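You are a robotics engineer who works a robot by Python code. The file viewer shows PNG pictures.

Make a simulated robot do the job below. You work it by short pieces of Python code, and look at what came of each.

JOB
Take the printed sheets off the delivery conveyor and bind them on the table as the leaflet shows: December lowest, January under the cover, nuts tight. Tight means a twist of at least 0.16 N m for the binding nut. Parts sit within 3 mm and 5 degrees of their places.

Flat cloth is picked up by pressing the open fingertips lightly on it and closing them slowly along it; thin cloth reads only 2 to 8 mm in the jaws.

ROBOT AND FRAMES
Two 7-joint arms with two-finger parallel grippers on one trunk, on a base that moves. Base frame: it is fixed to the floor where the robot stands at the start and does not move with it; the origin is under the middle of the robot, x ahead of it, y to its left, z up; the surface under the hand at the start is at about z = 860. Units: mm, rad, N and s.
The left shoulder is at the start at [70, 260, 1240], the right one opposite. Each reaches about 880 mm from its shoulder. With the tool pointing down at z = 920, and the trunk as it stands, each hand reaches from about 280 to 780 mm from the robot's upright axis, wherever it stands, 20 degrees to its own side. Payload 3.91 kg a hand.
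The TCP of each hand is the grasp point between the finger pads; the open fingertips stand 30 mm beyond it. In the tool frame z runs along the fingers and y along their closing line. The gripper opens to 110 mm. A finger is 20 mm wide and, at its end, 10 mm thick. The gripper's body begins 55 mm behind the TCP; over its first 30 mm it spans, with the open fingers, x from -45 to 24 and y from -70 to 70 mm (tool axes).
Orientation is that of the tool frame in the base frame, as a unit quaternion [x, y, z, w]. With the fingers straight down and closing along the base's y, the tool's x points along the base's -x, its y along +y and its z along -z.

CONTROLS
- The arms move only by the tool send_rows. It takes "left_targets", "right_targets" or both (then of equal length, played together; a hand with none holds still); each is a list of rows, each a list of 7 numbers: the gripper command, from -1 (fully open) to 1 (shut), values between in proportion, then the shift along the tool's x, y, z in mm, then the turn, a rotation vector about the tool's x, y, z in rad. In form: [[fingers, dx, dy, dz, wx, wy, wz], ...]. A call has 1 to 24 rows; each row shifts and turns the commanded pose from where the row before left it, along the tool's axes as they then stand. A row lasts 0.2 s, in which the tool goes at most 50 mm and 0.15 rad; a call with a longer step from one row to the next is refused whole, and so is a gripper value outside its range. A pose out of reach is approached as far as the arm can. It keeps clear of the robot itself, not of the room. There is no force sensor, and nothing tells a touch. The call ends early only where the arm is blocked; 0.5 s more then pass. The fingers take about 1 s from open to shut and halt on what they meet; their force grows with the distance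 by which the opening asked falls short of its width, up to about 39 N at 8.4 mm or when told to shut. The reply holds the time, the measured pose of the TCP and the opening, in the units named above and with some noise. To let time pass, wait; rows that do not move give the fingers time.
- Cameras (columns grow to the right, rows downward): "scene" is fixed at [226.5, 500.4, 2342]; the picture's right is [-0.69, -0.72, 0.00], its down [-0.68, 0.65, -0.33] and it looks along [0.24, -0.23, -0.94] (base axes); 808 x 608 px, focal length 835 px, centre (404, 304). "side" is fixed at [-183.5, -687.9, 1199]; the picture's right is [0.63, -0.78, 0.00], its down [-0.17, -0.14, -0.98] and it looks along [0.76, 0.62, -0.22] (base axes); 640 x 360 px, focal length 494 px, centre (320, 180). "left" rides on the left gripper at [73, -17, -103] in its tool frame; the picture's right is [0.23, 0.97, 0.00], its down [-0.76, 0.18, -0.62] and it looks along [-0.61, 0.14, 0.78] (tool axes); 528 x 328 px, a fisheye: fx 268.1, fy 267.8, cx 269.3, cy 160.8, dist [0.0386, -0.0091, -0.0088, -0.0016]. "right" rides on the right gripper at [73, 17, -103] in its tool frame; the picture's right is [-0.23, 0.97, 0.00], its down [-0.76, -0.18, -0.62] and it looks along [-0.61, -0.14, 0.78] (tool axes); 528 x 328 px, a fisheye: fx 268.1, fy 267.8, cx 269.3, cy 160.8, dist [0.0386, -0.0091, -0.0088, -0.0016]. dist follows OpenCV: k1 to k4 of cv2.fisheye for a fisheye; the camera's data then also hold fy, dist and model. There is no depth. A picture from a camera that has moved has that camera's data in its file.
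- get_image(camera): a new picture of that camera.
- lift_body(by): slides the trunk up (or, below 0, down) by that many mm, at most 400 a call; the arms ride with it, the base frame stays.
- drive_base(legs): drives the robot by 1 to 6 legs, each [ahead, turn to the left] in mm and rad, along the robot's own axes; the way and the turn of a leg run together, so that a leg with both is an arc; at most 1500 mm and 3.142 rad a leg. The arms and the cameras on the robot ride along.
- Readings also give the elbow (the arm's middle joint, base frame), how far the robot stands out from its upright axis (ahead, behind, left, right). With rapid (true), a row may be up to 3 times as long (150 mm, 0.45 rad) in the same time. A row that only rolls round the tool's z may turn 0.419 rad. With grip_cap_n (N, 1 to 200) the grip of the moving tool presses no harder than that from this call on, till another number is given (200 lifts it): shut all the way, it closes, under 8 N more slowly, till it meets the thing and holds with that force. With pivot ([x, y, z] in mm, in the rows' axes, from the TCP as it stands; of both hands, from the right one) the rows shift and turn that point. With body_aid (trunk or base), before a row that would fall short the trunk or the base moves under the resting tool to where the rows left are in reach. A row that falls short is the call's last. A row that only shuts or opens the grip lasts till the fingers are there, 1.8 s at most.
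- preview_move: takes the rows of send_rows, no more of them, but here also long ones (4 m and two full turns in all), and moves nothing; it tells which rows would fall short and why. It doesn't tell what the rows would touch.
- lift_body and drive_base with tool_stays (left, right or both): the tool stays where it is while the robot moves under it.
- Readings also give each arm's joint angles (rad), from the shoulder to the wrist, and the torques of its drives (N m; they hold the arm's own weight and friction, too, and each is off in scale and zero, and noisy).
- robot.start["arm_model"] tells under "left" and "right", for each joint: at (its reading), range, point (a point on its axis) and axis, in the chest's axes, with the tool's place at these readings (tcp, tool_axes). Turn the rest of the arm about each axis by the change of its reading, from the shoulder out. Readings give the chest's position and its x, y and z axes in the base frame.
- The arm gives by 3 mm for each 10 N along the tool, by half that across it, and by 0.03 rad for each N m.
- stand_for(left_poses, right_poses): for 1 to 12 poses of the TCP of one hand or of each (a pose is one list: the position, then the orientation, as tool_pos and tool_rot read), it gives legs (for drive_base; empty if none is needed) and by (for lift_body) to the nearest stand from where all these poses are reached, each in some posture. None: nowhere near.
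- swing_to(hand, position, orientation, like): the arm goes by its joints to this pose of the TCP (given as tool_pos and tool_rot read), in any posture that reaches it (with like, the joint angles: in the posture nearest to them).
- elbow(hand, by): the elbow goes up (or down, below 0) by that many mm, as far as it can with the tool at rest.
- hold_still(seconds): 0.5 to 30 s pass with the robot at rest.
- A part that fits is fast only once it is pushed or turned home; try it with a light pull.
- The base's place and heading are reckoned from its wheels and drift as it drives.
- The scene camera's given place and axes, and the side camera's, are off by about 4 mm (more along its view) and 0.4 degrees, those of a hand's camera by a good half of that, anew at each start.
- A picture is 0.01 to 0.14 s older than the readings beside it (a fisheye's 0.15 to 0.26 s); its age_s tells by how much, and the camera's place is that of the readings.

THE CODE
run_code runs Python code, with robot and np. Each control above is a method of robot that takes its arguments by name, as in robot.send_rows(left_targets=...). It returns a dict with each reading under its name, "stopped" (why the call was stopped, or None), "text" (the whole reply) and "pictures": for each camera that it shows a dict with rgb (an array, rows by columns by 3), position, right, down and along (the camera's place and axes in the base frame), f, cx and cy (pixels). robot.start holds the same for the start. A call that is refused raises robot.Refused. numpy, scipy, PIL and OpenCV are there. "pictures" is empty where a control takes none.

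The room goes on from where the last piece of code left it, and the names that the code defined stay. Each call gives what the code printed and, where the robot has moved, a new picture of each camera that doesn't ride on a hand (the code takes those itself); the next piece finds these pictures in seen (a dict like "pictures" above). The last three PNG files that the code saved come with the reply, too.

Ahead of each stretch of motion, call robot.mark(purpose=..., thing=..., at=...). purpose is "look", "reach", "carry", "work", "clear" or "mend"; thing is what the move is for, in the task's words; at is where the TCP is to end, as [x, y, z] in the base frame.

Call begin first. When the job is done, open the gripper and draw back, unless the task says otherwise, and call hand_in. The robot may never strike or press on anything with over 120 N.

Request:
begin()

```text
The code runs in /workdir/runs/start0.
t: 0.0
left_tool_pos: [500.6, 386.5, 999.0]
left_tool_rot: [0.0, 1.0, 0.0, 0.0]
left_finger_gap: 110.0
left_joint angles: [1.815, 0.899, -1.864, 1.808, -1.438, 0.124, 2.466]
left_joint torques: [18.99, -2.34, 7.18, -1.14, 0.05, -0.03, 0.01]
left_elbow: [325.5, 537.3, 1294.7]
right_tool_pos: [313.7, -45.3, 1163.1]
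right_tool_rot: [0.0, 1.0, 0.0, 0.0]
right_finger_gap: 110.1
right_joint angles: [2.056, 0.113, -1.302, 2.295, -1.459, 0.565, -2.431]
right_joint torques: [14.06, 2.88, 5.56, -2.54, -0.22, -0.03, 0.02]
right_elbow: [403.7, -272.9, 1420.1]
trunk travel left (down, up): [-750.0, 190.0]
robot x, y, heading: [-5.1, 0.9, 0.0]
stands out: [556.0, 284.0, 615.0, 352.0]
chest position: [0.3, -0.6, 1240.6]
chest axes: [[1.0, 0.0, -0.0002], [0.0, 1.0, -0.0002], [0.0002, 0.0002, 1.0]]
at 0 s; pictures: scene, side
```

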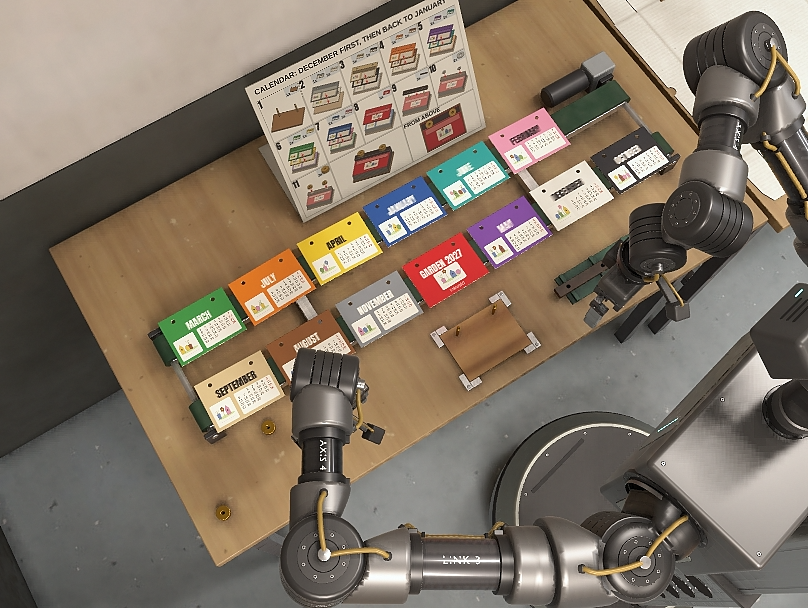

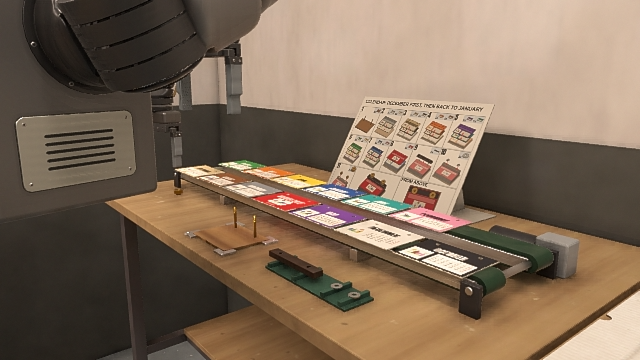

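```python
import cv2, json
from PIL import Image
print(robot.start.keys())
print({k:v for k,v in robot.start.items() if k not in('pictures','text')})
pics={}
for c in ['scene','side','left','right']:
    r=robot.get_image(camera=c)
    pics[c]=r['pictures'][c]
    print(c,{k:v for k,v in pics[c].items() if k!='rgb'})
def crop(img,x0,y0,x1,y1,s,name):
    im=cv2.resize(img[y0:y1,x0:x1],None,fx=s,fy=s,interpolation=cv2.INTER_CUBIC)
    Image.fromarray(im).save(name)
crop(pics['scene']['rgb'],235,0,495,230,5,'a.png')
crop(pics['left']['rgb'],0,0,528,328,2,'b.png')
crop(pics['right']['rgb'],0,0,528,328,2,'c.png')
```

```text
dict_keys(['stopped', 'text', 't', 'left_tool_pos', 'left_tool_rot', 'left_finger_gap', 'left_joint angles', 'left_joint torques', 'left_elbow', 'right_tool_pos', 'right_tool_rot', 'right_finger_gap', 'right_joint angles', 'right_joint torques', 'right_elbow', 'trunk travel left (down, up)', 'robot x, y, heading', 'stands out', 'chest position', 'chest axes', 'pictures', 'arm_model'])
{'stopped': None, 't': 0.0, 'left_tool_pos': [500.6, 386.5, 999.0], 'left_tool_rot': [0.0, 1.0, 0.0, 0.0], 'left_finger_gap': 110.0, 'left_joint angles': [1.815, 0.899, -1.864, 1.808, -1.438, 0.124, 2.466], 'left_joint torques': [18.99, -2.34, 7.18, -1.14, 0.05, -0.03, 0.01], 'left_elbow': [325.5, 537.3, 1294.7], 'right_tool_pos': [313.7, -45.3, 1163.1], 'right_tool_rot': [0.0, 1.0, 0.0, 0.0], 'right_finger_gap': 110.1, 'right_joint angles': [2.056, 0.113, -1.302, 2.295, -1.459, 0.565, -2.431], 'right_joint torques': [14.06, 2.88, 5.56, -2.54, -0.22, -0.03, 0.02], 'right_elbow': [403.7, -272.9, 1420.1], 'trunk travel left (down, up)': [-750.0, 190.0], 'robot x, y, heading': [-5.1, 0.9, 0.0], 'stands out': [556.0, 284.0, 615.0, 352.0], 'chest position': [0.3, -0.6, 1240.6],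 'chest axes': [[1.0, 0.0, -0.0002], [0.0, 1.0, -0.0002], [0.0002, 0.0002, 1.0]], 'arm_model': {'left': {'at': [1.81532, 0.89937, -1.86488, 1.80746, -1.43745, 0.12357, 2.46563], 'range': [[-1.15192, 2.96706], [-0.40143, 2.56563], [-2.56563, 2.56563], [0.03491, 2.51327], [-1.46608, 1.46608], [-2.00713, 2.00713], [-3.00197, 3.00197]], 'point': [[69.8, 187.6, 0.1], [69.8, 259.9, 0.1], [138.3, 348.8, 17.3], [322.9, 537.7, 54.1], [493.9, 380.0, 27.2], [501.3, 386.0, -49.7], [501.3, 386.1, -104.7]], 'axis': [[0.0, -1.0, -0.0002], [-0.2423, -0.0002, 0.9702], [-0.6036, -0.7829, -0.1509], [0.0118, 0.1805, -0.9835], [-0.7737, -0.6214, -0.1233], [-0.6262, 0.7797, 0.0003], [0.0001, -0.0003, 1.0]], 'slides': [False, False, False, False, False, False, False], 'tcp': [501.3, 386.1, -239.7], 'tool_axes': [[-1.0, -0.0007, 0.0001], [-0.0007, 1.0, 0.0003], [-0.0001, 0.0003, -1.0]]}, 'right': {'at': [2.05513, 0.1131, -1.30271, 2.29563, -1.45997, 0.56496, -2.43124], 'range': [[-1.15192, 2.96706], [-0.40143, 2.56563], [-2.56563, 2.56563], [0.03491, 2.51327], [-1.46608, 1.46608], [-2.00713, 2.00713], [-3.00197, 3.00197]], 'point': [[69.8, -188.0, 0.1], [69.8, -260.4, 0.0], [169.6, -273.2, 52.6], [401.6, -273.4, 184.0], [281.5, -72.5, 179.0], [313.0, -45.4, 113.5], [313.0, -45.4, 58.5]], 'axis': [[0.0, -1.0, -0.0002], [0.4658, 0.0001, -0.8849], [0.8792, -0.1129, 0.4628], [-0.4756, -0.2634, 0.8393], [0.6402, 0.5507, 0.5356], [-0.6522, 0.758, 0.0001], [0.0001, 0.0003, -1.0]], 'slides': [False, False, False, False, False, False, False], 'tcp': [313.0, -45.3, -76.5], 'tool_axes': [[-1.0, -0.0001, -0.0001], [-0.0001, 1.0, 0.0003], [0.0001, 0.0003, -1.0]]}}}
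scene {'position': array([ 226.5,  500.4, 2342. ]), 'right': array([-0.694, -0.72 ,  0.   ]), 'down': array([-0.6785,  0.6541, -0.3343]), 'along': array([ 0.2407, -0.232 , -0.9425]), 'f': 835.2, 'cx': 404.0, 'cy': 304.0, 'age_s': 0.092}
side {'position': array([-183.5, -687.9, 1199. ]), 'right': array([ 0.631 , -0.7758,  0.    ]), 'down': array([-0.1678, -0.1365, -0.9763]), 'along': array([ 0.7574,  0.6161, -0.2163]), 'f': 494.5, 'cx': 320.0, 'cy': 180.0, 'age_s': 0.101}
left {'position': array([ 427.7,  368.8, 1103.3]), 'right': array([-2.286e-01,  9.735e-01,  5.000e-04]), 'down': array([0.7616, 0.1784, 0.6231]), 'along': array([ 0.6065,  0.1428, -0.7822]), 'f': 268.1, 'cx': 269.3, 'cy': 160.8, 'fy': 267.8, 'dist': array([ 0.0386, -0.0091, -0.0088, -0.0016]), 'model': 'fisheye', 'age_s': 0.186}
right {'position': array([ 239.5,  -27.6, 1266.7]), 'right': array([ 0.2273,  0.9738, -0.0013]), 'down': array([ 0.7614, -0.1769,  0.6238]), 'along': array([ 0.6072, -0.1428, -0.7816]), 'f': 268.1, 'cx': 269.3, 'cy': 160.8, 'fy': 267.8, 'dist': array([ 0.0386, -0.0091, -0.0088, -0.0016]), 'model': 'fisheye', 'age_s': 0.217}
at 0 s; pictures: a.png, b.png, c.png
```

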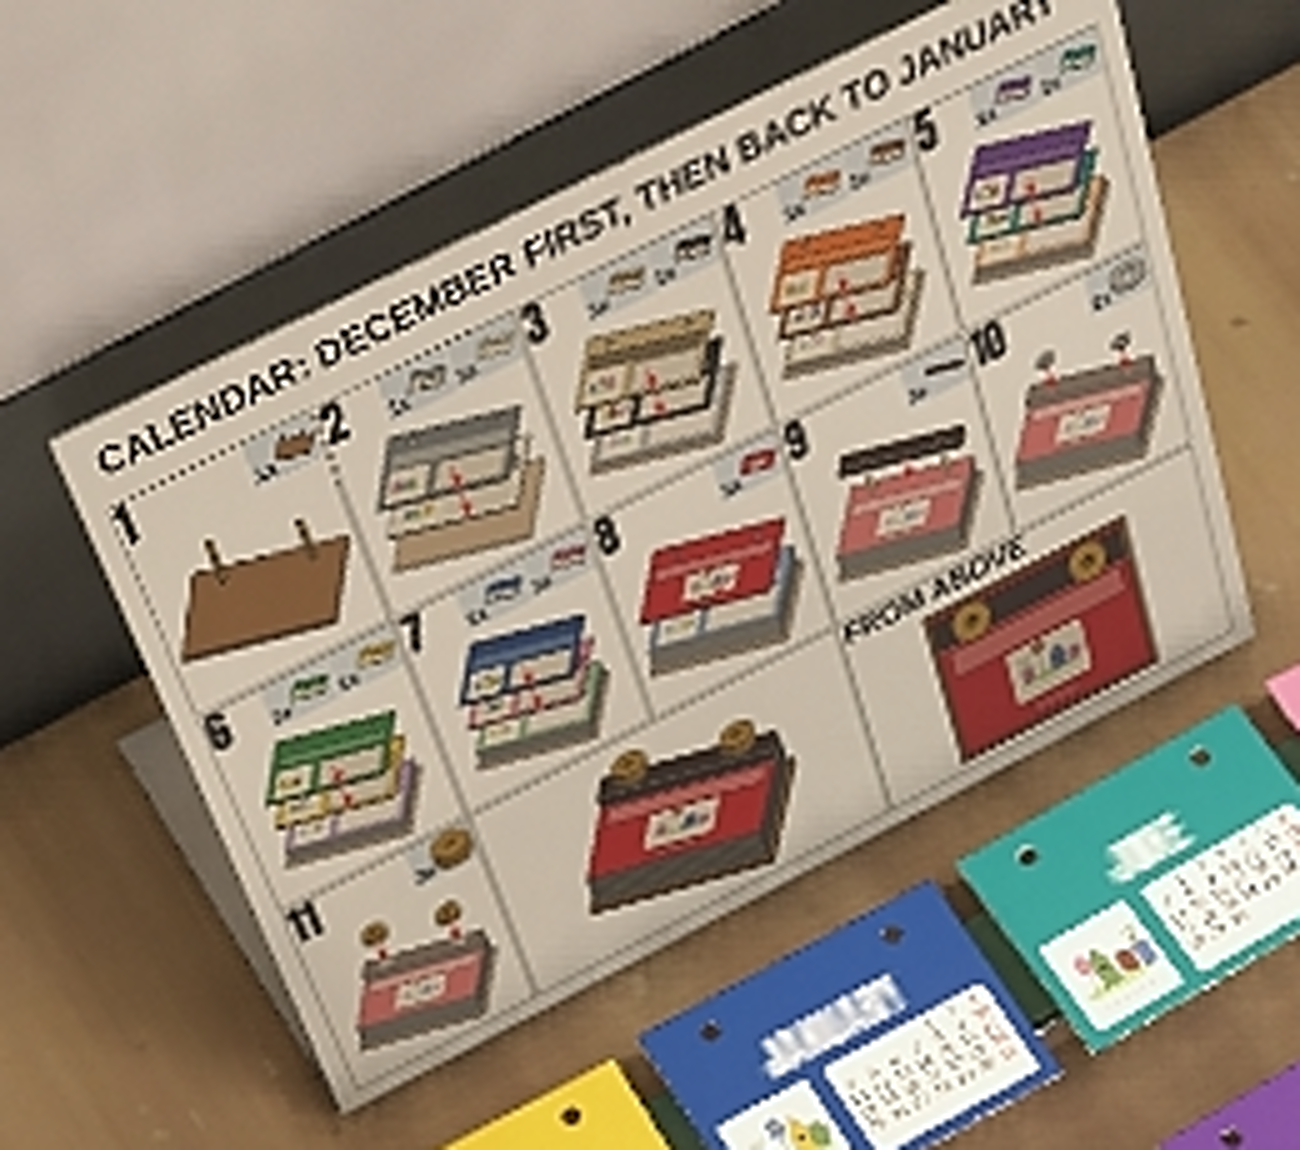

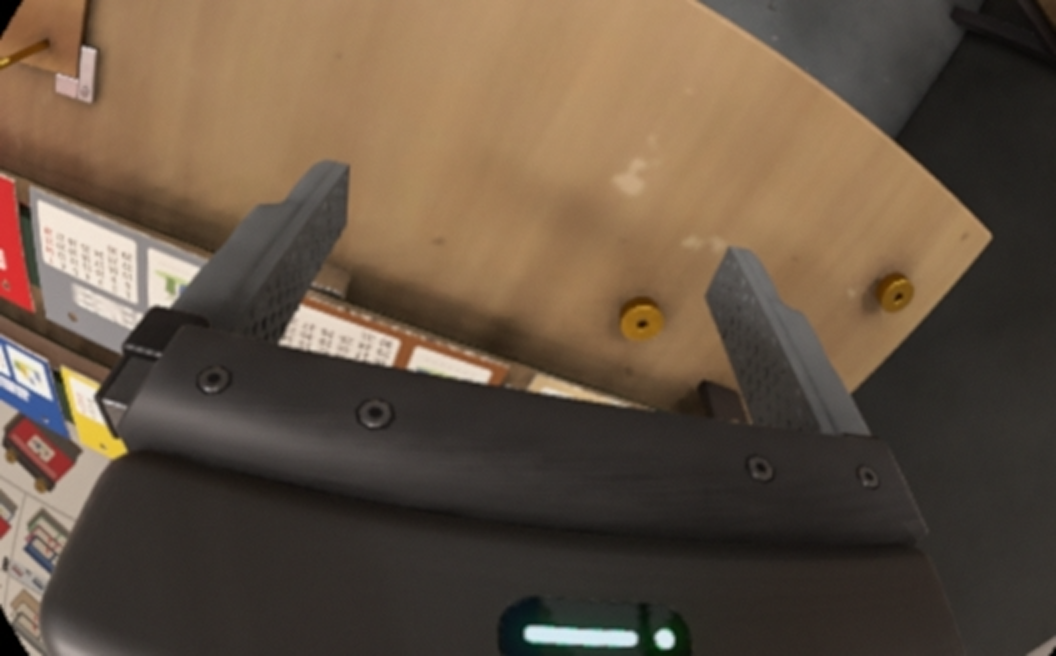

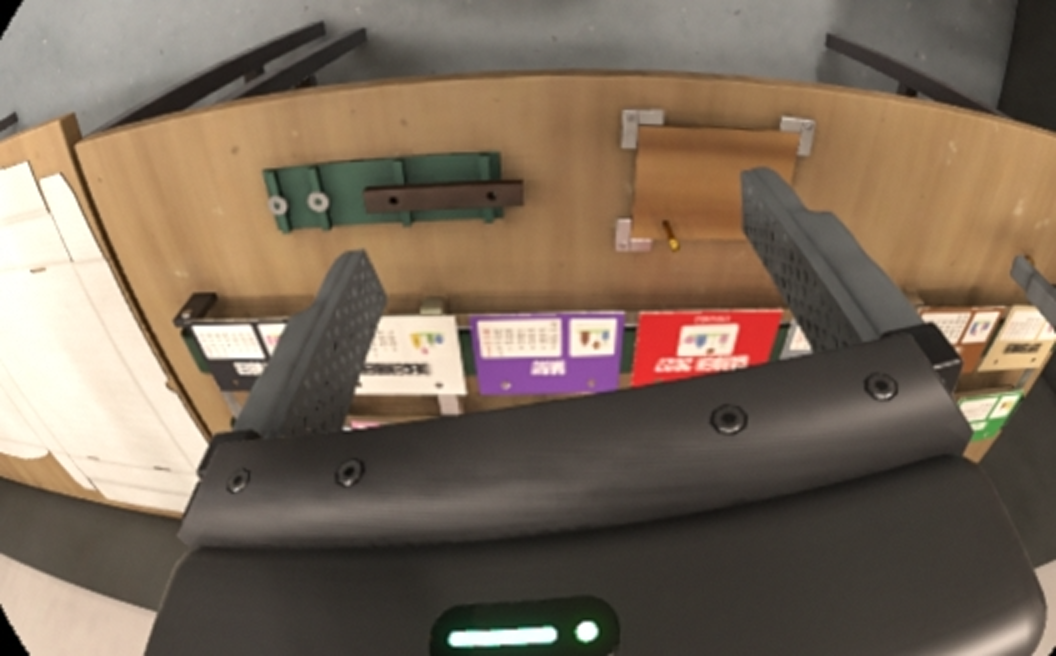

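```python
def avg(c,n=8):
    ps=[robot.get_image(camera=c)['pictures'][c] for i in range(n)]
    p=dict(ps[0]); p['rgb']=np.mean([q['rgb'].astype(float) for q in ps],0).round().astype(np.uint8)
    for k in ['position','right','down','along']:
        p[k]=np.mean([q[k] for q in ps],0)
    return p
P0={c:avg(c) for c in ['scene','side','left','right']}
crop(P0['side']['rgb'],160,140,400,320,6,'a.png')
crop(P0['side']['rgb'],350,150,600,330,6,'b.png')
crop(P0['scene']['rgb'],400,60,700,400,4,'c.png')
```

```text
at 0 s; pictures: a.png, b.png, c.png
```

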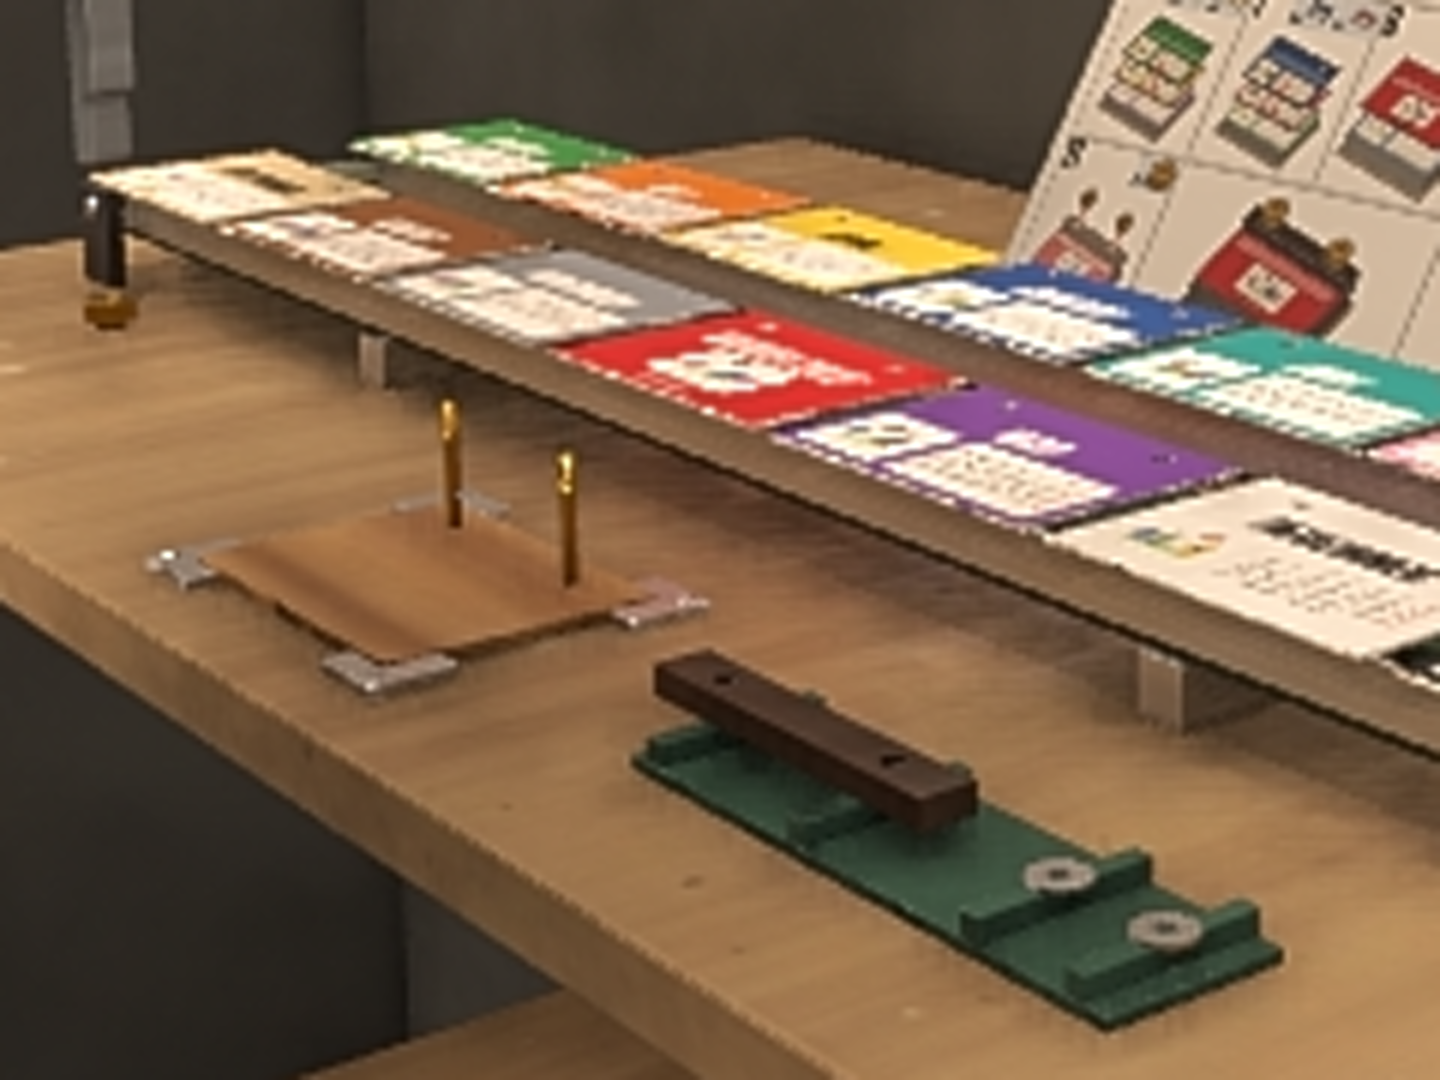

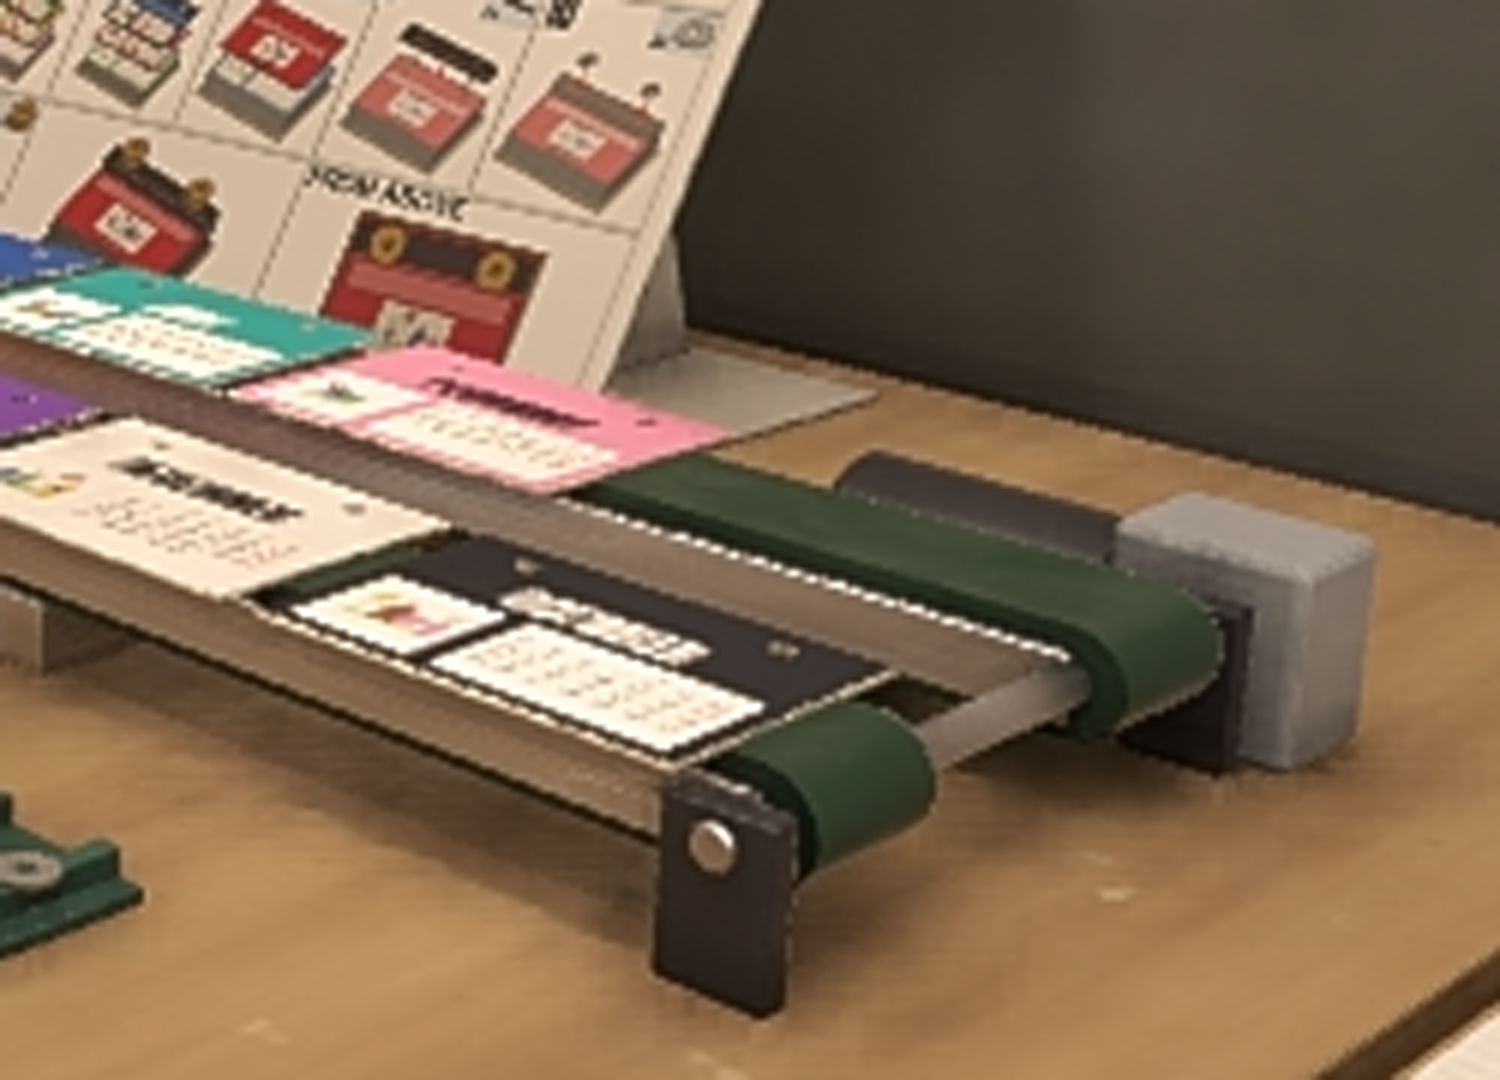

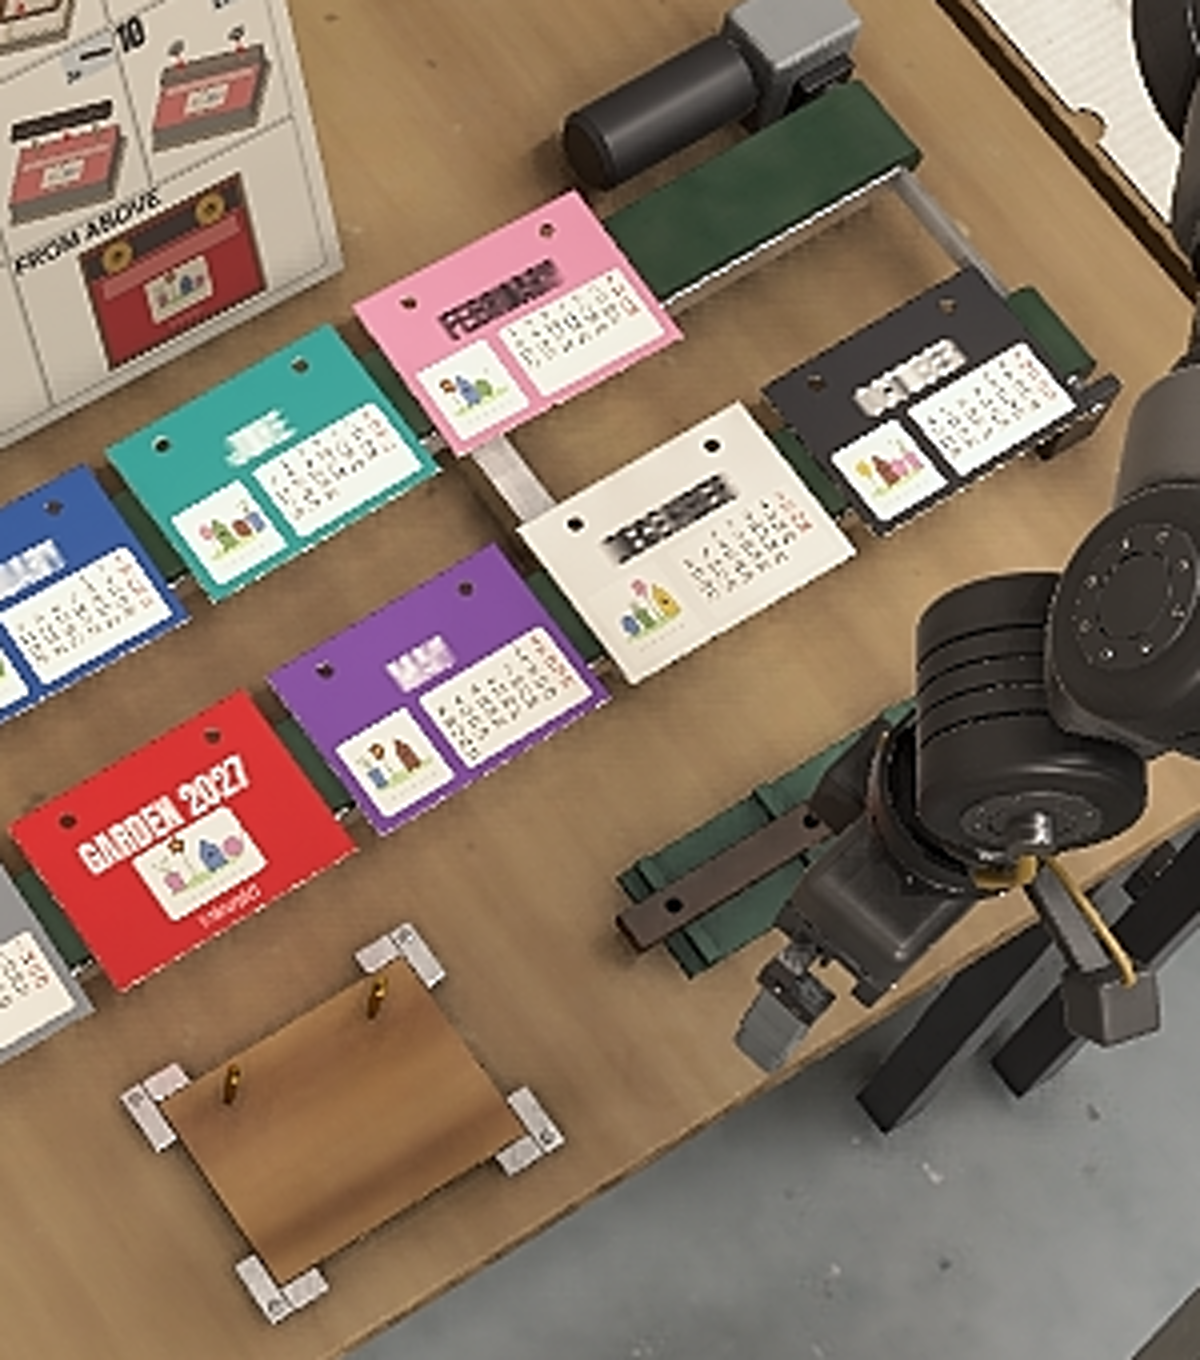

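```python
from scipy.spatial.transform import Rotation as Rot
from scipy.optimize import least_squares
def camR(p):
    R=np.array([p['right'],p['down'],p['along']],float)
    U,_,Vt=np.linalg.svd(R); return U@Vt
def proj(p,X):
    X=np.asarray(X,float); c=(X-p['position'])@camR(p).T
    if p.get('model')=='fisheye':
        r=np.hypot(c[...,0],c[...,1])+1e-12; th=np.arctan2(r,c[...,2]); k=p['dist']
        td=th*(1+k[0]*th**2+k[1]*th**4+k[2]*th**6+k[3]*th**8)
        return np.stack([p['cx']+p['f']*td*c[...,0]/r,p['cy']+p['fy']*td*c[...,1]/r],-1)
    return np.stack([p['cx']+p['f']*c[...,0]/c[...,2],p['cy']+p['f']*c[...,1]/c[...,2]],-1)
def ray(p,uv):
    uv=np.asarray(uv,float)
    x=(uv[...,0]-p['cx'])/p['f']; y=(uv[...,1]-p['cy'])/p.get('fy',p['f'])
    if p.get('model')=='fisheye':
        td=np.hypot(x,y)+1e-12; th=td.copy(); k=p['dist']
        for i in range(30):
            th=th-(th*(1+k[0]*th**2+k[1]*th**4+k[2]*th**6+k[3]*th**8)-td)/(1+3*k[0]*th**2+5*k[1]*th**4+7*k[2]*th**6+9*k[3]*th**8)
        d=np.stack([np.sin(th)*x/td,np.sin(th)*y/td,np.cos(th)],-1)
    else:
        d=np.stack([x,y,np.ones_like(x)],-1); d/=np.linalg.norm(d,axis=-1,keepdims=True)
    return d@camR(p)
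def onz(p,uv,z):
    d=ray(p,uv); t=(z-p['position'][2])/d[...,2]
    return p['position']+d*t[...,None]
def tri(obs):
    A=np.zeros((3,3)); b=np.zeros(3)
    for p,uv in obs:
        d=ray(p,uv); M=np.eye(3)-np.outer(d,d); A+=M; b+=M@p['position']
    X=np.linalg.solve(A,b)
    return X,[np.round(proj(p,X)-uv,1) for p,uv in obs]
def ortho(p,z,x0,x1,y0,y1,s,grid=0):
    # picture up = +x, picture left = +y
    xs=x1-(np.arange(int((x1-x0)*s))+0.5)/s; ys=y1-(np.arange(int((y1-y0)*s))+0.5)/s
    X=np.stack(list(np.meshgrid(xs,ys,indexing='ij'))+[np.full((len(xs),len(ys)),z)],-1)
    uv=proj(p,X).astype(np.float32)
    im=cv2.remap(p['rgb'],uv[...,0],uv[...,1],cv2.INTER_CUBIC)
    if grid:
        im=im.copy()
        for x in np.arange(np.ceil(x0/grid)*grid,x1,grid):
            r=int((x1-x)*s); cv2.line(im,(0,r),(12,r),(0,255,255),1); cv2.putText(im,str(int(x)),(14,r+4),0,0.4,(0,255,255),1)
            for y in np.arange(np.ceil(y0/grid)*grid,y1,grid):
                cv2.drawMarker(im,(int((y1-y)*s),r),(0,255,255),cv2.MARKER_CROSS,5,1)
        for y in np.arange(np.ceil(y0/grid)*grid,y1,grid):
            c=int((y1-y)*s); cv2.line(im,(c,0),(c,12),(0,255,255),1); cv2.putText(im,str(int(y)),(c-12,24),0,0.4,(0,255,255),1)
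    return im
def save(im,n): Image.fromarray(im).save(n)
def uc(px,py,x0,y0,s): return np.array([x0+(px+0.5)/s-0.5,y0+(py+0.5)/s-0.5])
S=P0['scene'];D=P0['side'];R_=P0['right'];L_=P0['left']
sc=lambda a,b:uc(a,b,400,60,4); sd=lambda a,b:uc(a,b,160,140,6); rr=lambda a,b:uc(a,b,0,0,2)
print('post R base',tri([(S,sc(373,1015)),(D,sd(571,585)),(R_,rr(665,223))]))
print('post R top',tri([(S,sc(382,982)),(D,sd(567,450)),(R_,rr(675,246))]))
print('post L base',tri([(S,sc(229,1101)),(D,sd(454,525))]))
print('post L top',tri([(S,sc(234,1068)),(D,sd(449,400))]))
print('strip hole',tri([(S,sc(674,905)),(D,sd(724,680)),(R_,rr(491,196))]))
print('strip hole',tri([(S,sc(811,820)),(D,sd(892,761)),(R_,rr(393,201))]))
print('may hole L',tri([(S,sc(324,669)),(D,sd(1011,405)),(R_,rr(591,384))]))
print('may hole R',tri([(S,sc(466,588)),(D,sd(1160,458)),(R_,rr(507,386))]))
print('may corner',tri([(S,sc(610,697)),(D,sd(1040,530)),(R_,rr(470,314))]))
print('board corner',tri([(S,sc(522,1138)),(D,sd(385,660)),(R_,rr(637,125))]))
print('washer',tri([(D,sd(1060,875)),(R_,rr(318,201))]),tri([(D,sd(1164,930)),(R_,rr(278,205))]))
print('nut',tri([(S,np.array([268,427])),(L_,rr(642,323))]),tri([(S,np.array([223,512])),(L_,rr(898,296))]))
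save(ortho(S,915,300,850,-520,620,1.4,50),'a.png')
```

```text
post R base (array([476.25653623,  27.69957538, 862.78890633]), [array([ 0.3, -0.9]), array([-2.5,  1.4]), array([-0.3,  2.5])])
post R top (array([475.12540513,  27.61953268, 909.28883656]), [array([ 1.1, -0.6]), array([-2.9,  2.3]), array([0.1, 4.4])])
post L base (array([495.0919485 , 106.15683645, 865.15150454]), [array([-0.3, -2. ]), array([-1.6,  0.6])])
post L top (array([495.657152  , 106.22795964, 912.14220205]), [array([-0.2, -1.8]), array([-1.4,  0.5])])
strip hole (array([ 412.05732405, -107.36379336,  880.05301673]), [array([ 0.8, -0.4]), array([-2.3,  1.6]), array([0.2, 2.9])])
strip hole (array([ 396.10976216, -186.13851251,  879.97159527]), [array([ 0.9, -0.5]), array([-2.5,  1.8]), array([0.2, 2.8])])
may hole L (array([603.28237979, -63.43201269, 913.57917367]), [array([ 0.3, -1.2]), array([-2.4,  2. ]), array([-0.4,  2.4])])
may hole R (array([ 585.90657568, -141.081391  ,  913.89225387]), [array([ 0.1, -0.9]), array([-2. ,  1.7]), array([-0.6,  1.8])])
may corner (array([ 501.76936341, -151.59717291,  910.15007881]), [array([ 0.3, -1.6]), array([-4.,  3.]), array([-1. ,  3.6])])
board corner (array([385.999144  ,  18.54847392, 862.86298384]), [array([ 1.6, -1.7]), array([-3.1,  2.1]), array([1.5, 3.4])])
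washer (array([ 380.44787706, -256.172261  ,  871.93010733]), [array([-2.7,  1.9]), array([-1. ,  2.8])]) (array([ 372.70249152, -294.90883759,  871.31398052]), [array([-2.5,  1.9]), array([-0.9,  2.5])])
nut (array([606.13829988, 473.23996241, 856.6649172 ]), [array([-0. ,  0.4]), array([-0.5,  0.3])]) (array([542.81717596, 626.15445207, 866.6174445 ]), [array([0.9, 1.7]), array([-1.4,  2. ])])
at 0 s; pictures: a.png
```

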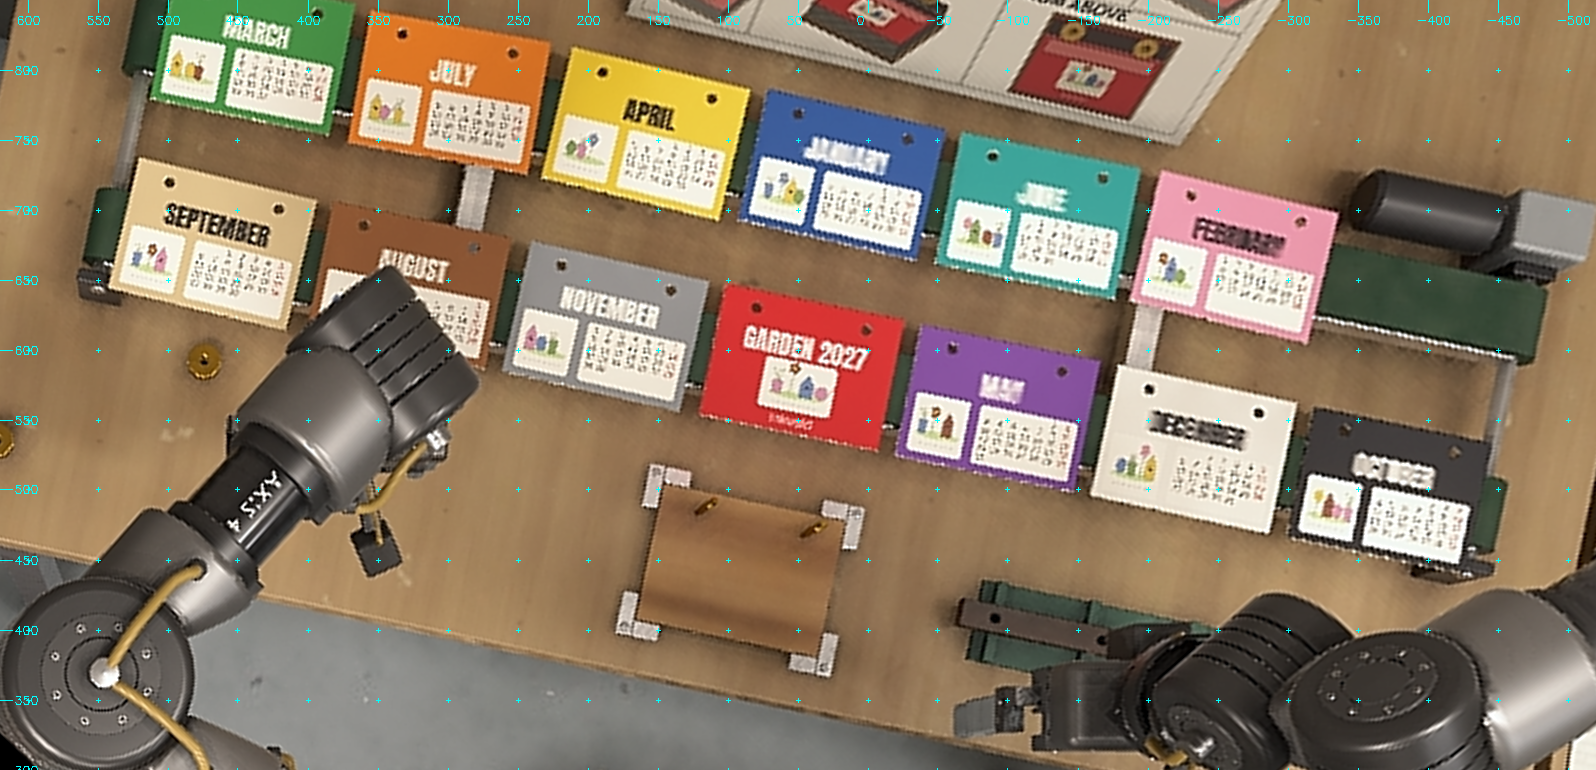

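```python
print('table edge',onz(S,np.array([[218,567],[400,458],[590,335],[50,248],[770,228]]),858).round(0))
for uv in [(155,190),(155,120),(100,205),(100,300)]:
    d=ray(D,np.array(uv,float))
    print(uv,[ (D['position']+d*(y-D['position'][1])/d[1]).round(0) for y in(-180,-120,-80)])
for uv in [(622,487),(665,545),(700,390),(745,340)]:
    print(uv,[onz(S,np.array(uv,float),z).round(0) for z in (1150,1250,1350)])
rs=[robot.get_image(camera='left') for i in range(6)]
for r in rs: print(r.get('left_tool_pos'),r.get('left_tool_rot'),r['pictures']['left']['position'],r['pictures']['left']['along'])
print(rs[0].keys()); print(rs[0]['text'])
yaw=np.radians(-12.5)
def Rtool(yaw):
    # fingers down, tool y along table-forward, tool x to table-left
    u=np.array([np.cos(yaw),np.sin(yaw),0]); v=np.array([-np.sin(yaw),np.cos(yaw),0])
    return np.stack([v,u,np.array([0,0,-1.])],1)
print(np.linalg.det(Rtool(yaw)))
q=list(Rot.from_matrix(Rtool(yaw)).as_quat())
Lp=[[800,440,940],[800,440,990],[777,300,990],[755,158,990],[677,467,940],[453,80,892],[453,80,980],[606,473,890],[543,626,890]]
Rp=[[503,-373,940],[668,-262,990],[697,-120,990],[453,80,892],[453,80,980],[404,-146,900],[372,-295,900]]
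print(robot.stand_for(left_poses=[p+q for p in Lp],right_poses=[p+q for p in Rp]))
crop(S['rgb'],440,300,808,608,3,'a.png')
crop(D['rgb'],0,0,640,360,2,'b.png')
```

```text
table edge [[ 484.  691.  858.]
 [ 402.  341.  858.]
 [ 321.  -72.  858.]
 [1163.  548.  858.]
 [ 224. -487.  858.]]
(155, 190) [array([ 133., -180., 1062.]), array([ 170., -120., 1045.]), array([ 195.,  -80., 1034.])]
(155, 120) [array([ 140., -180., 1143.]), array([ 178., -120., 1137.]), array([ 203.,  -80., 1132.])]
(100, 205) [array([  66., -180., 1058.]), array([  95., -120., 1041.]), array([ 115.,  -80., 1030.])]
(100, 300) [array([  55., -180.,  951.]), array([  83., -120.,  922.]), array([102., -80., 902.])]
(622, 487) [array([ 122.,  176., 1150.]), array([ 131.,  203., 1250.]), array([ 139.,  230., 1350.])]
(665, 545) [array([  29.,  193., 1150.]), array([  46.,  218., 1250.]), array([  62.,  244., 1350.])]
(700, 390) [array([ 135.,  -12., 1150.]), array([ 143.,   31., 1250.]), array([ 150.,   74., 1350.])]
(745, 340) [array([ 137., -120., 1150.]), array([ 144.,  -68., 1250.]), array([ 152.,  -16., 1350.])]
None None [ 427.7  368.8 1103.3] [ 0.6065  0.1428 -0.7822]
None None [ 427.7  368.8 1103.3] [ 0.6065  0.1428 -0.7822]
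None None [ 427.7  368.8 1103.3] [ 0.6065  0.1428 -0.7822]
None None [ 427.7  368.8 1103.3] [ 0.6065  0.1428 -0.7822]
None None [ 427.7  368.8 1103.3] [ 0.6065  0.1428 -0.7822]
None None [ 427.7  368.8 1103.3] [ 0.6065  0.1428 -0.7822]
dict_keys(['stopped', 'text', 'taken', 'pictures'])
taken
0.9999999999999999
{'stopped': None, 'text': 'legs: [[0.0, 0.464], [167.7, 0.0], [0.0, -0.726]]\nby: -300.0', 'legs': [[0.0, 0.464], [167.7, 0.0], [0.0, -0.726]], 'by': -300.0, 'pictures': {}}
at 0 s; pictures: scene, side, a.png, b.png
```

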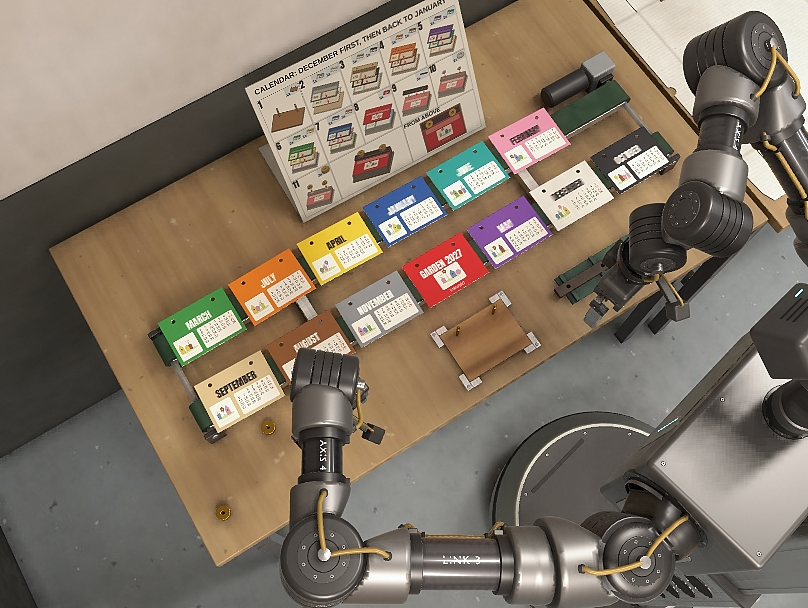

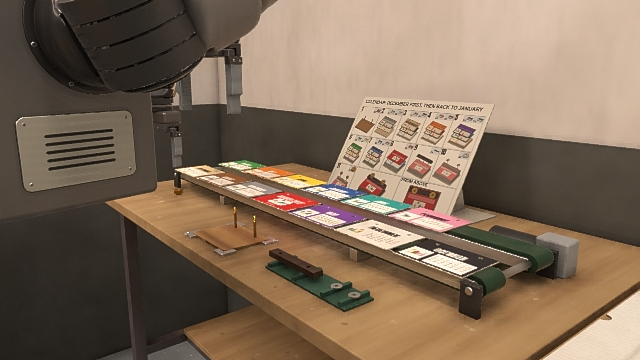

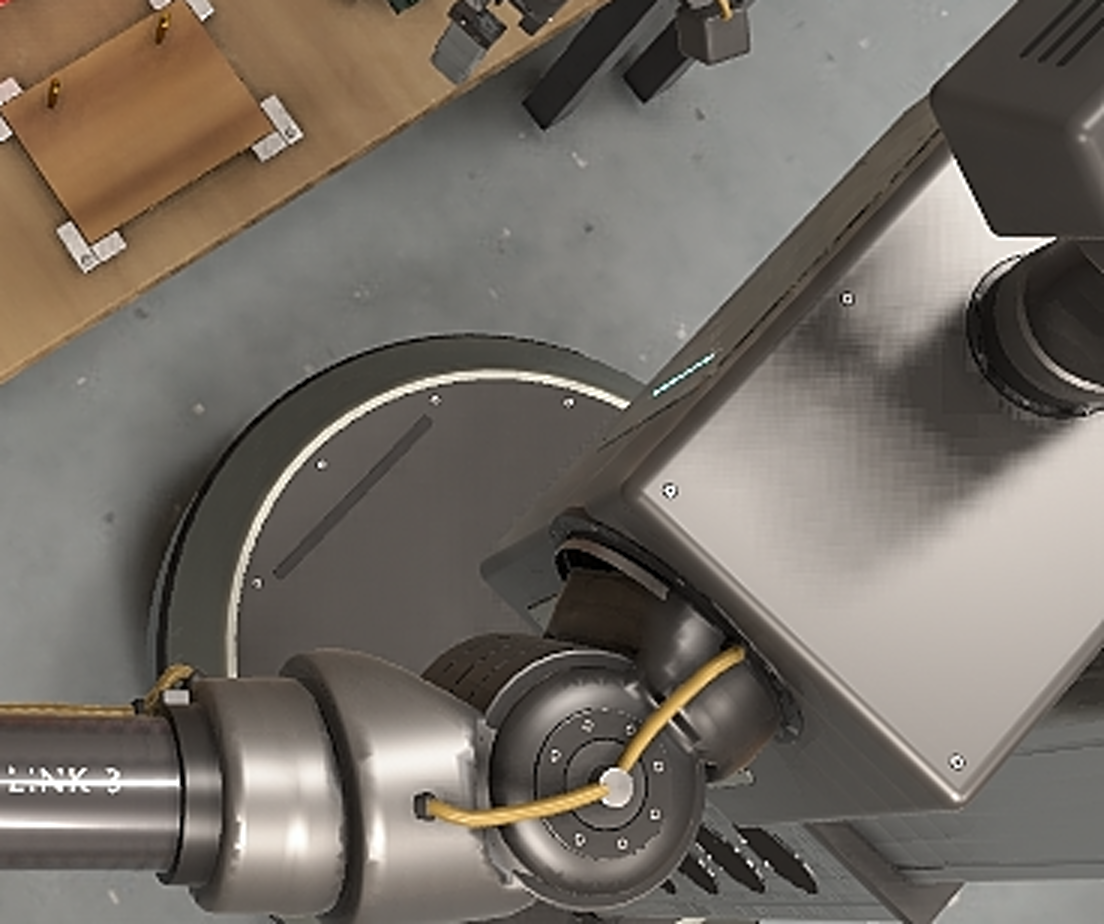

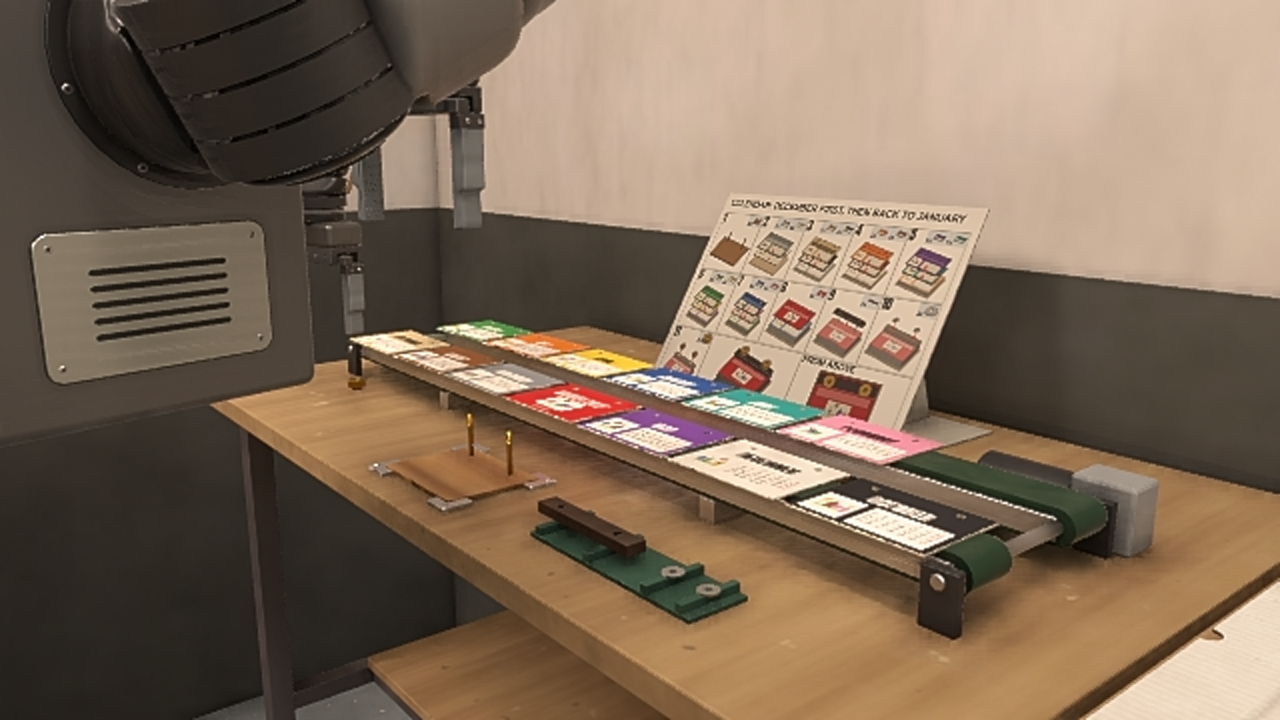

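```python
AM=robot.start['arm_model']
def fk(h,q,full=False):
    m=AM[h]; R=np.eye(3); t=np.zeros(3); pts=[];axs=[]
    for i in range(7):
        a=np.array(m['axis'][i],float); a/=np.linalg.norm(a); p=np.array(m['point'][i],float)
        pts.append(R@p+t); axs.append(R@a)
        Ri=Rot.from_rotvec(a*(q[i]-m['at'][i])).as_matrix()
        t=R@(p-Ri@p)+t; R=R@Ri
    T=R@np.array(m['tcp'])+t; Rt=R@np.array(m['tool_axes']).T
    return (T,Rt,np.array(pts),np.array(axs)) if full else (T,Rt)
def ik(h,pos,R,q0,wmid=0.5):
    rg=np.array(AM[h]['range'])
    def f(q):
        T,Rt=fk(h,q)
        return np.r_[T-pos,200*Rot.from_matrix(R.T@Rt).as_rotvec(),wmid*((q-rg.mean(1))/(rg[:,1]-rg[:,0])*2)**3]
    s=least_squares(f,np.clip(q0,rg[:,0]+1e-3,rg[:,1]-1e-3),bounds=(rg[:,0],rg[:,1]))
    return s.x,np.linalg.norm(s.fun[:6])
for h in AM:
    p=np.array(AM[h]['point']); print(h,np.linalg.norm(p[3]-p[1]),np.linalg.norm(p[5]-p[3]),np.linalg.norm(p[5]-p[1]))
np.set_printoptions(precision=2,suppress=True,linewidth=160)
def test(bx,by,hd,cz):
    Rb=Rot.from_euler('z',hd).as_matrix(); o=np.array([bx,by,cz])
    for h,Ps in(('left',Lp),('right',Rp+[[725,18,990]])):
        q0=np.array(AM[h]['at']); q0[6]+=-1.8 if h=='left' else 1.8
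        for p in Ps:
            q,e=ik(h,Rb.T@(np.array(p)-o),Rb.T@Rtool(yaw),q0)
            print(h,p,q,round(e,1),'elbow',(Rb@fk(h,q,True)[2][3]+o).round(0))
print('straight 120'); test(120,0,0,1240)
print('arc'); test(110,-12,-0.218,1240)
# lower shelf front edge
for uv in [(185,330),(220,359),(250,302)]:
    d=ray(D,np.array(uv,float)); print([ (D['position']+d*(z-D['position'][2])/d[2]).round(0) for z in (150,250,350)])
```

```text
left 379.66886888445305 256.15208373152075 452.29802122052223
right 379.62644797221384 254.5667103138193 343.88005176223874
straight 120
left [800, 440, 940] [ 1.64  0.34 -2.5   0.54 -1.06  0.79  0.16] 0.0 elbow [ 554.  369. 1242.]
left [800, 440, 990] [ 1.75  0.34 -2.54  0.59 -1.12  0.83  0.14] 0.0 elbow [ 551.  371. 1278.]
left [777, 300, 990] [ 1.82  0.34 -2.23  1.05 -1.18  0.48  0.51] 0.0 elbow [ 547.  364. 1313.]
left [755, 158, 990] [ 1.84  0.14 -2.18  1.17 -1.14  0.46  0.83] 0.0 elbow [ 559.  289. 1323.]
left [677, 467, 940] [ 1.78  0.84 -2.13  1.39 -1.2   0.21  0.33] 0.0 elbow [ 459.  524. 1282.]
left [453, 80, 892] [ 1.69  0.05 -2.09  2.25 -1.09 -0.22  1.9 ] 0.0 elbow [ 568.  250. 1270.]
left [453, 80, 980] [ 1.94  0.07 -2.    2.36 -1.03 -0.    1.99] 0.0 elbow [ 548.  258. 1367.]
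left [606, 473, 890] [ 1.65  1.02 -2.03  1.64 -1.18  0.02  0.39] 0.0 elbow [ 411.  569. 1245.]
left [543, 626, 890] [ 1.58  1.3  -1.92  1.42 -1.24  0.05 -0.09] 0.0 elbow [ 320.  616. 1231.]
right [503, -373, 940] [ 1.87  1.02 -2.15  2.27 -1.23 -0.08 -1.73] 0.0 elbow [ 405. -569. 1288.]
right [668, -262, 990] [ 1.93  0.52 -2.15  1.71 -1.13  0.25 -1.77] 0.0 elbow [ 516. -425. 1343.]
right [697, -120, 990] [ 1.88  0.16 -2.12  1.47 -1.1   0.35 -1.61] 0.0 elbow [ 554. -296. 1341.]
right [453, 80, 892] [ 1.65 -0.32 -1.97  1.82 -1.14 -0.03 -0.81] 0.0 elbow [ 540. -114. 1256.]
right [453, 80, 980] [ 1.91 -0.3  -1.88  1.92 -1.08  0.17 -0.71] 0.0 elbow [ 525. -121. 1350.]
right [404, -146, 900] [ 1.79  0.05 -2.3   2.51 -0.92 -0.41 -0.68] 0.0 elbow [ 564. -255. 1302.]
right [372, -295, 900] [ 1.82  0.66 -2.57  2.51 -0.81 -0.38 -1.38] 36.0 elbow [ 495. -480. 1292.]
right [725, 18, 990] [ 1.82 -0.25 -2.2   0.96 -1.11  0.59 -1.65] 0.0 elbow [ 544. -144. 1313.]
arc
left [800, 440, 940] [ 1.7   0.8  -2.19  0.82 -1.23  0.42  0.06] 0.0 elbow [ 564.  413. 1259.]
left [800, 440, 990] [ 1.84  0.79 -2.29  0.87 -1.27  0.48  0.08] 0.0 elbow [ 560.  414. 1294.]
left [777, 300, 990] [ 1.9   0.74 -2.22  1.32 -1.22  0.34  0.56] 0.0 elbow [ 565.  396. 1318.]
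left [755, 158, 990] [ 1.89  0.52 -2.18  1.47 -1.16  0.32  0.93] 0.0 elbow [ 591.  317. 1332.]
left [677, 467, 940] [ 1.84  1.22 -2.1   1.51 -1.3   0.11  0.27] 0.0 elbow [ 458.  532. 1266.]
left [453, 80, 892] [ 1.7   0.24 -2.19  2.44 -1.07 -0.35  2.07] 0.0 elbow [ 613.  212. 1270.]
left [453, 80, 980] [ 2.25  0.   -2.57  2.51 -0.44 -0.14  2.03] 6.1 elbow [ 535.  144. 1457.]
left [606, 473, 890] [ 1.51  1.4  -1.82  1.73 -1.27 -0.06  0.32] 0.0 elbow [ 404.  566. 1227.]
left [543, 626, 890] [-0.25  1.79 -0.5   1.52 -0.82  0.25  0.02] 0.0 elbow [ 357.  581. 1301.]
right [503, -373, 940] [ 1.83  0.64 -2.12  2.04 -1.13  0.01 -1.79] 0.0 elbow [ 383. -549. 1306.]
right [668, -262, 990] [ 1.87  0.13 -2.15  1.36 -1.1   0.4  -1.91] 0.0 elbow [ 474. -385. 1336.]
right [697, -120, 990] [ 1.83 -0.24 -2.18  1.02 -1.11  0.56 -1.83] 0.0 elbow [ 492. -247. 1317.]
right [453, 80, 892] [ 1.37 -0.4  -1.68  1.55 -1.47 -0.19 -1.2 ] 17.6 elbow [ 481. -180. 1170.]
right [453, 80, 980] [ 1.63 -0.4  -1.6   1.66 -1.45  0.04 -1.07] 17.8 elbow [ 488. -182. 1258.]
right [404, -146, 900] [ 1.71 -0.02 -2.08  2.28 -1.09 -0.21 -0.93] 0.0 elbow [ 496. -330. 1278.]
right [372, -295, 900] [ 1.72  0.44 -2.22  2.5  -1.09 -0.36 -1.22] 0.0 elbow [ 434. -494. 1274.]
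right [725, 18, 990] [ 1.75 -0.4  -2.    0.82 -1.12  0.42 -1.82] 43.7 elbow [ 486. -184. 1287.]
[array([910., 922., 150.]), array([806., 769., 250.]), array([702., 615., 350.])]
[array([864., 644., 150.]), array([764., 517., 250.]), array([665., 390., 350.])]
[array([1254.,  900.,  150.]), array([1117.,  749.,  250.]), array([980., 598., 350.])]
at 0 s; pictures: none, as the robot has not moved
```

```python
LOG=[]
def show(r,keys=('t','stopped','left_tool_pos','left_tool_rot','left_finger_gap','right_tool_pos','right_tool_rot','right_finger_gap','left_joint angles','right_joint angles','chest position','robot x, y, heading')):
    for k in keys: print(k,r.get(k))
robot.mark(purpose='reach',thing='printed sheets on the delivery conveyor',at=[434,-45,1163])
r=robot.drive_base(legs=[[120,0]])
LOG.append(r); print(r['text'])
P1={c:avg(c,6) for c in ['scene','side','left','right']}
for c in ['left','right']: print(P1[c]['position'],P1[c]['along'])
crop(P1['left']['rgb'],0,0,528,328,2.5,'a.png')
crop(P1['right']['rgb'],0,0,528,328,2.5,'b.png')
```

```text
t: 1.9
left_tool_pos: [619.9, 387.0, 1000.0]
left_tool_rot: [0.0, 1.0, 0.0, 0.0]
left_finger_gap: 110.0
left_joint angles: [1.815, 0.899, -1.864, 1.808, -1.438, 0.124, 2.466]
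left_joint torques: [18.72, -1.72, 7.02, -0.84, 0.08, -0.12, -0.03]
left_elbow: [444.2, 538.9, 1292.9]
right_tool_pos: [431.9, -44.6, 1163.5]
right_tool_rot: [-0.001, 1.0, 0.0, 0.0]
right_finger_gap: 110.1
right_joint angles: [2.056, 0.113, -1.302, 2.295, -1.459, 0.565, -2.431]
right_joint torques: [14.14, 3.0, 5.44, -2.34, -0.25, -0.07, 0.06]
right_elbow: [521.0, -274.6, 1424.5]
trunk travel left (down, up): [-750.0, 190.0]
robot x, y, heading: [118.7, 2.8, 0.002]
stands out: [554.0, 284.0, 615.0, 352.0]
chest position: [118.7, -0.4, 1240.8]
chest axes: [[1.0, 0.0014, 0.001], [-0.0014, 1.0, -0.0001], [-0.001, 0.0001, 1.0]]
[ 546.8  371.3 1103.3] [ 0.61  0.14 -0.78]
[ 358.1  -27.7 1267. ] [ 0.61 -0.14 -0.78]
at 2 s; pictures: scene, side, a.png, b.png
```

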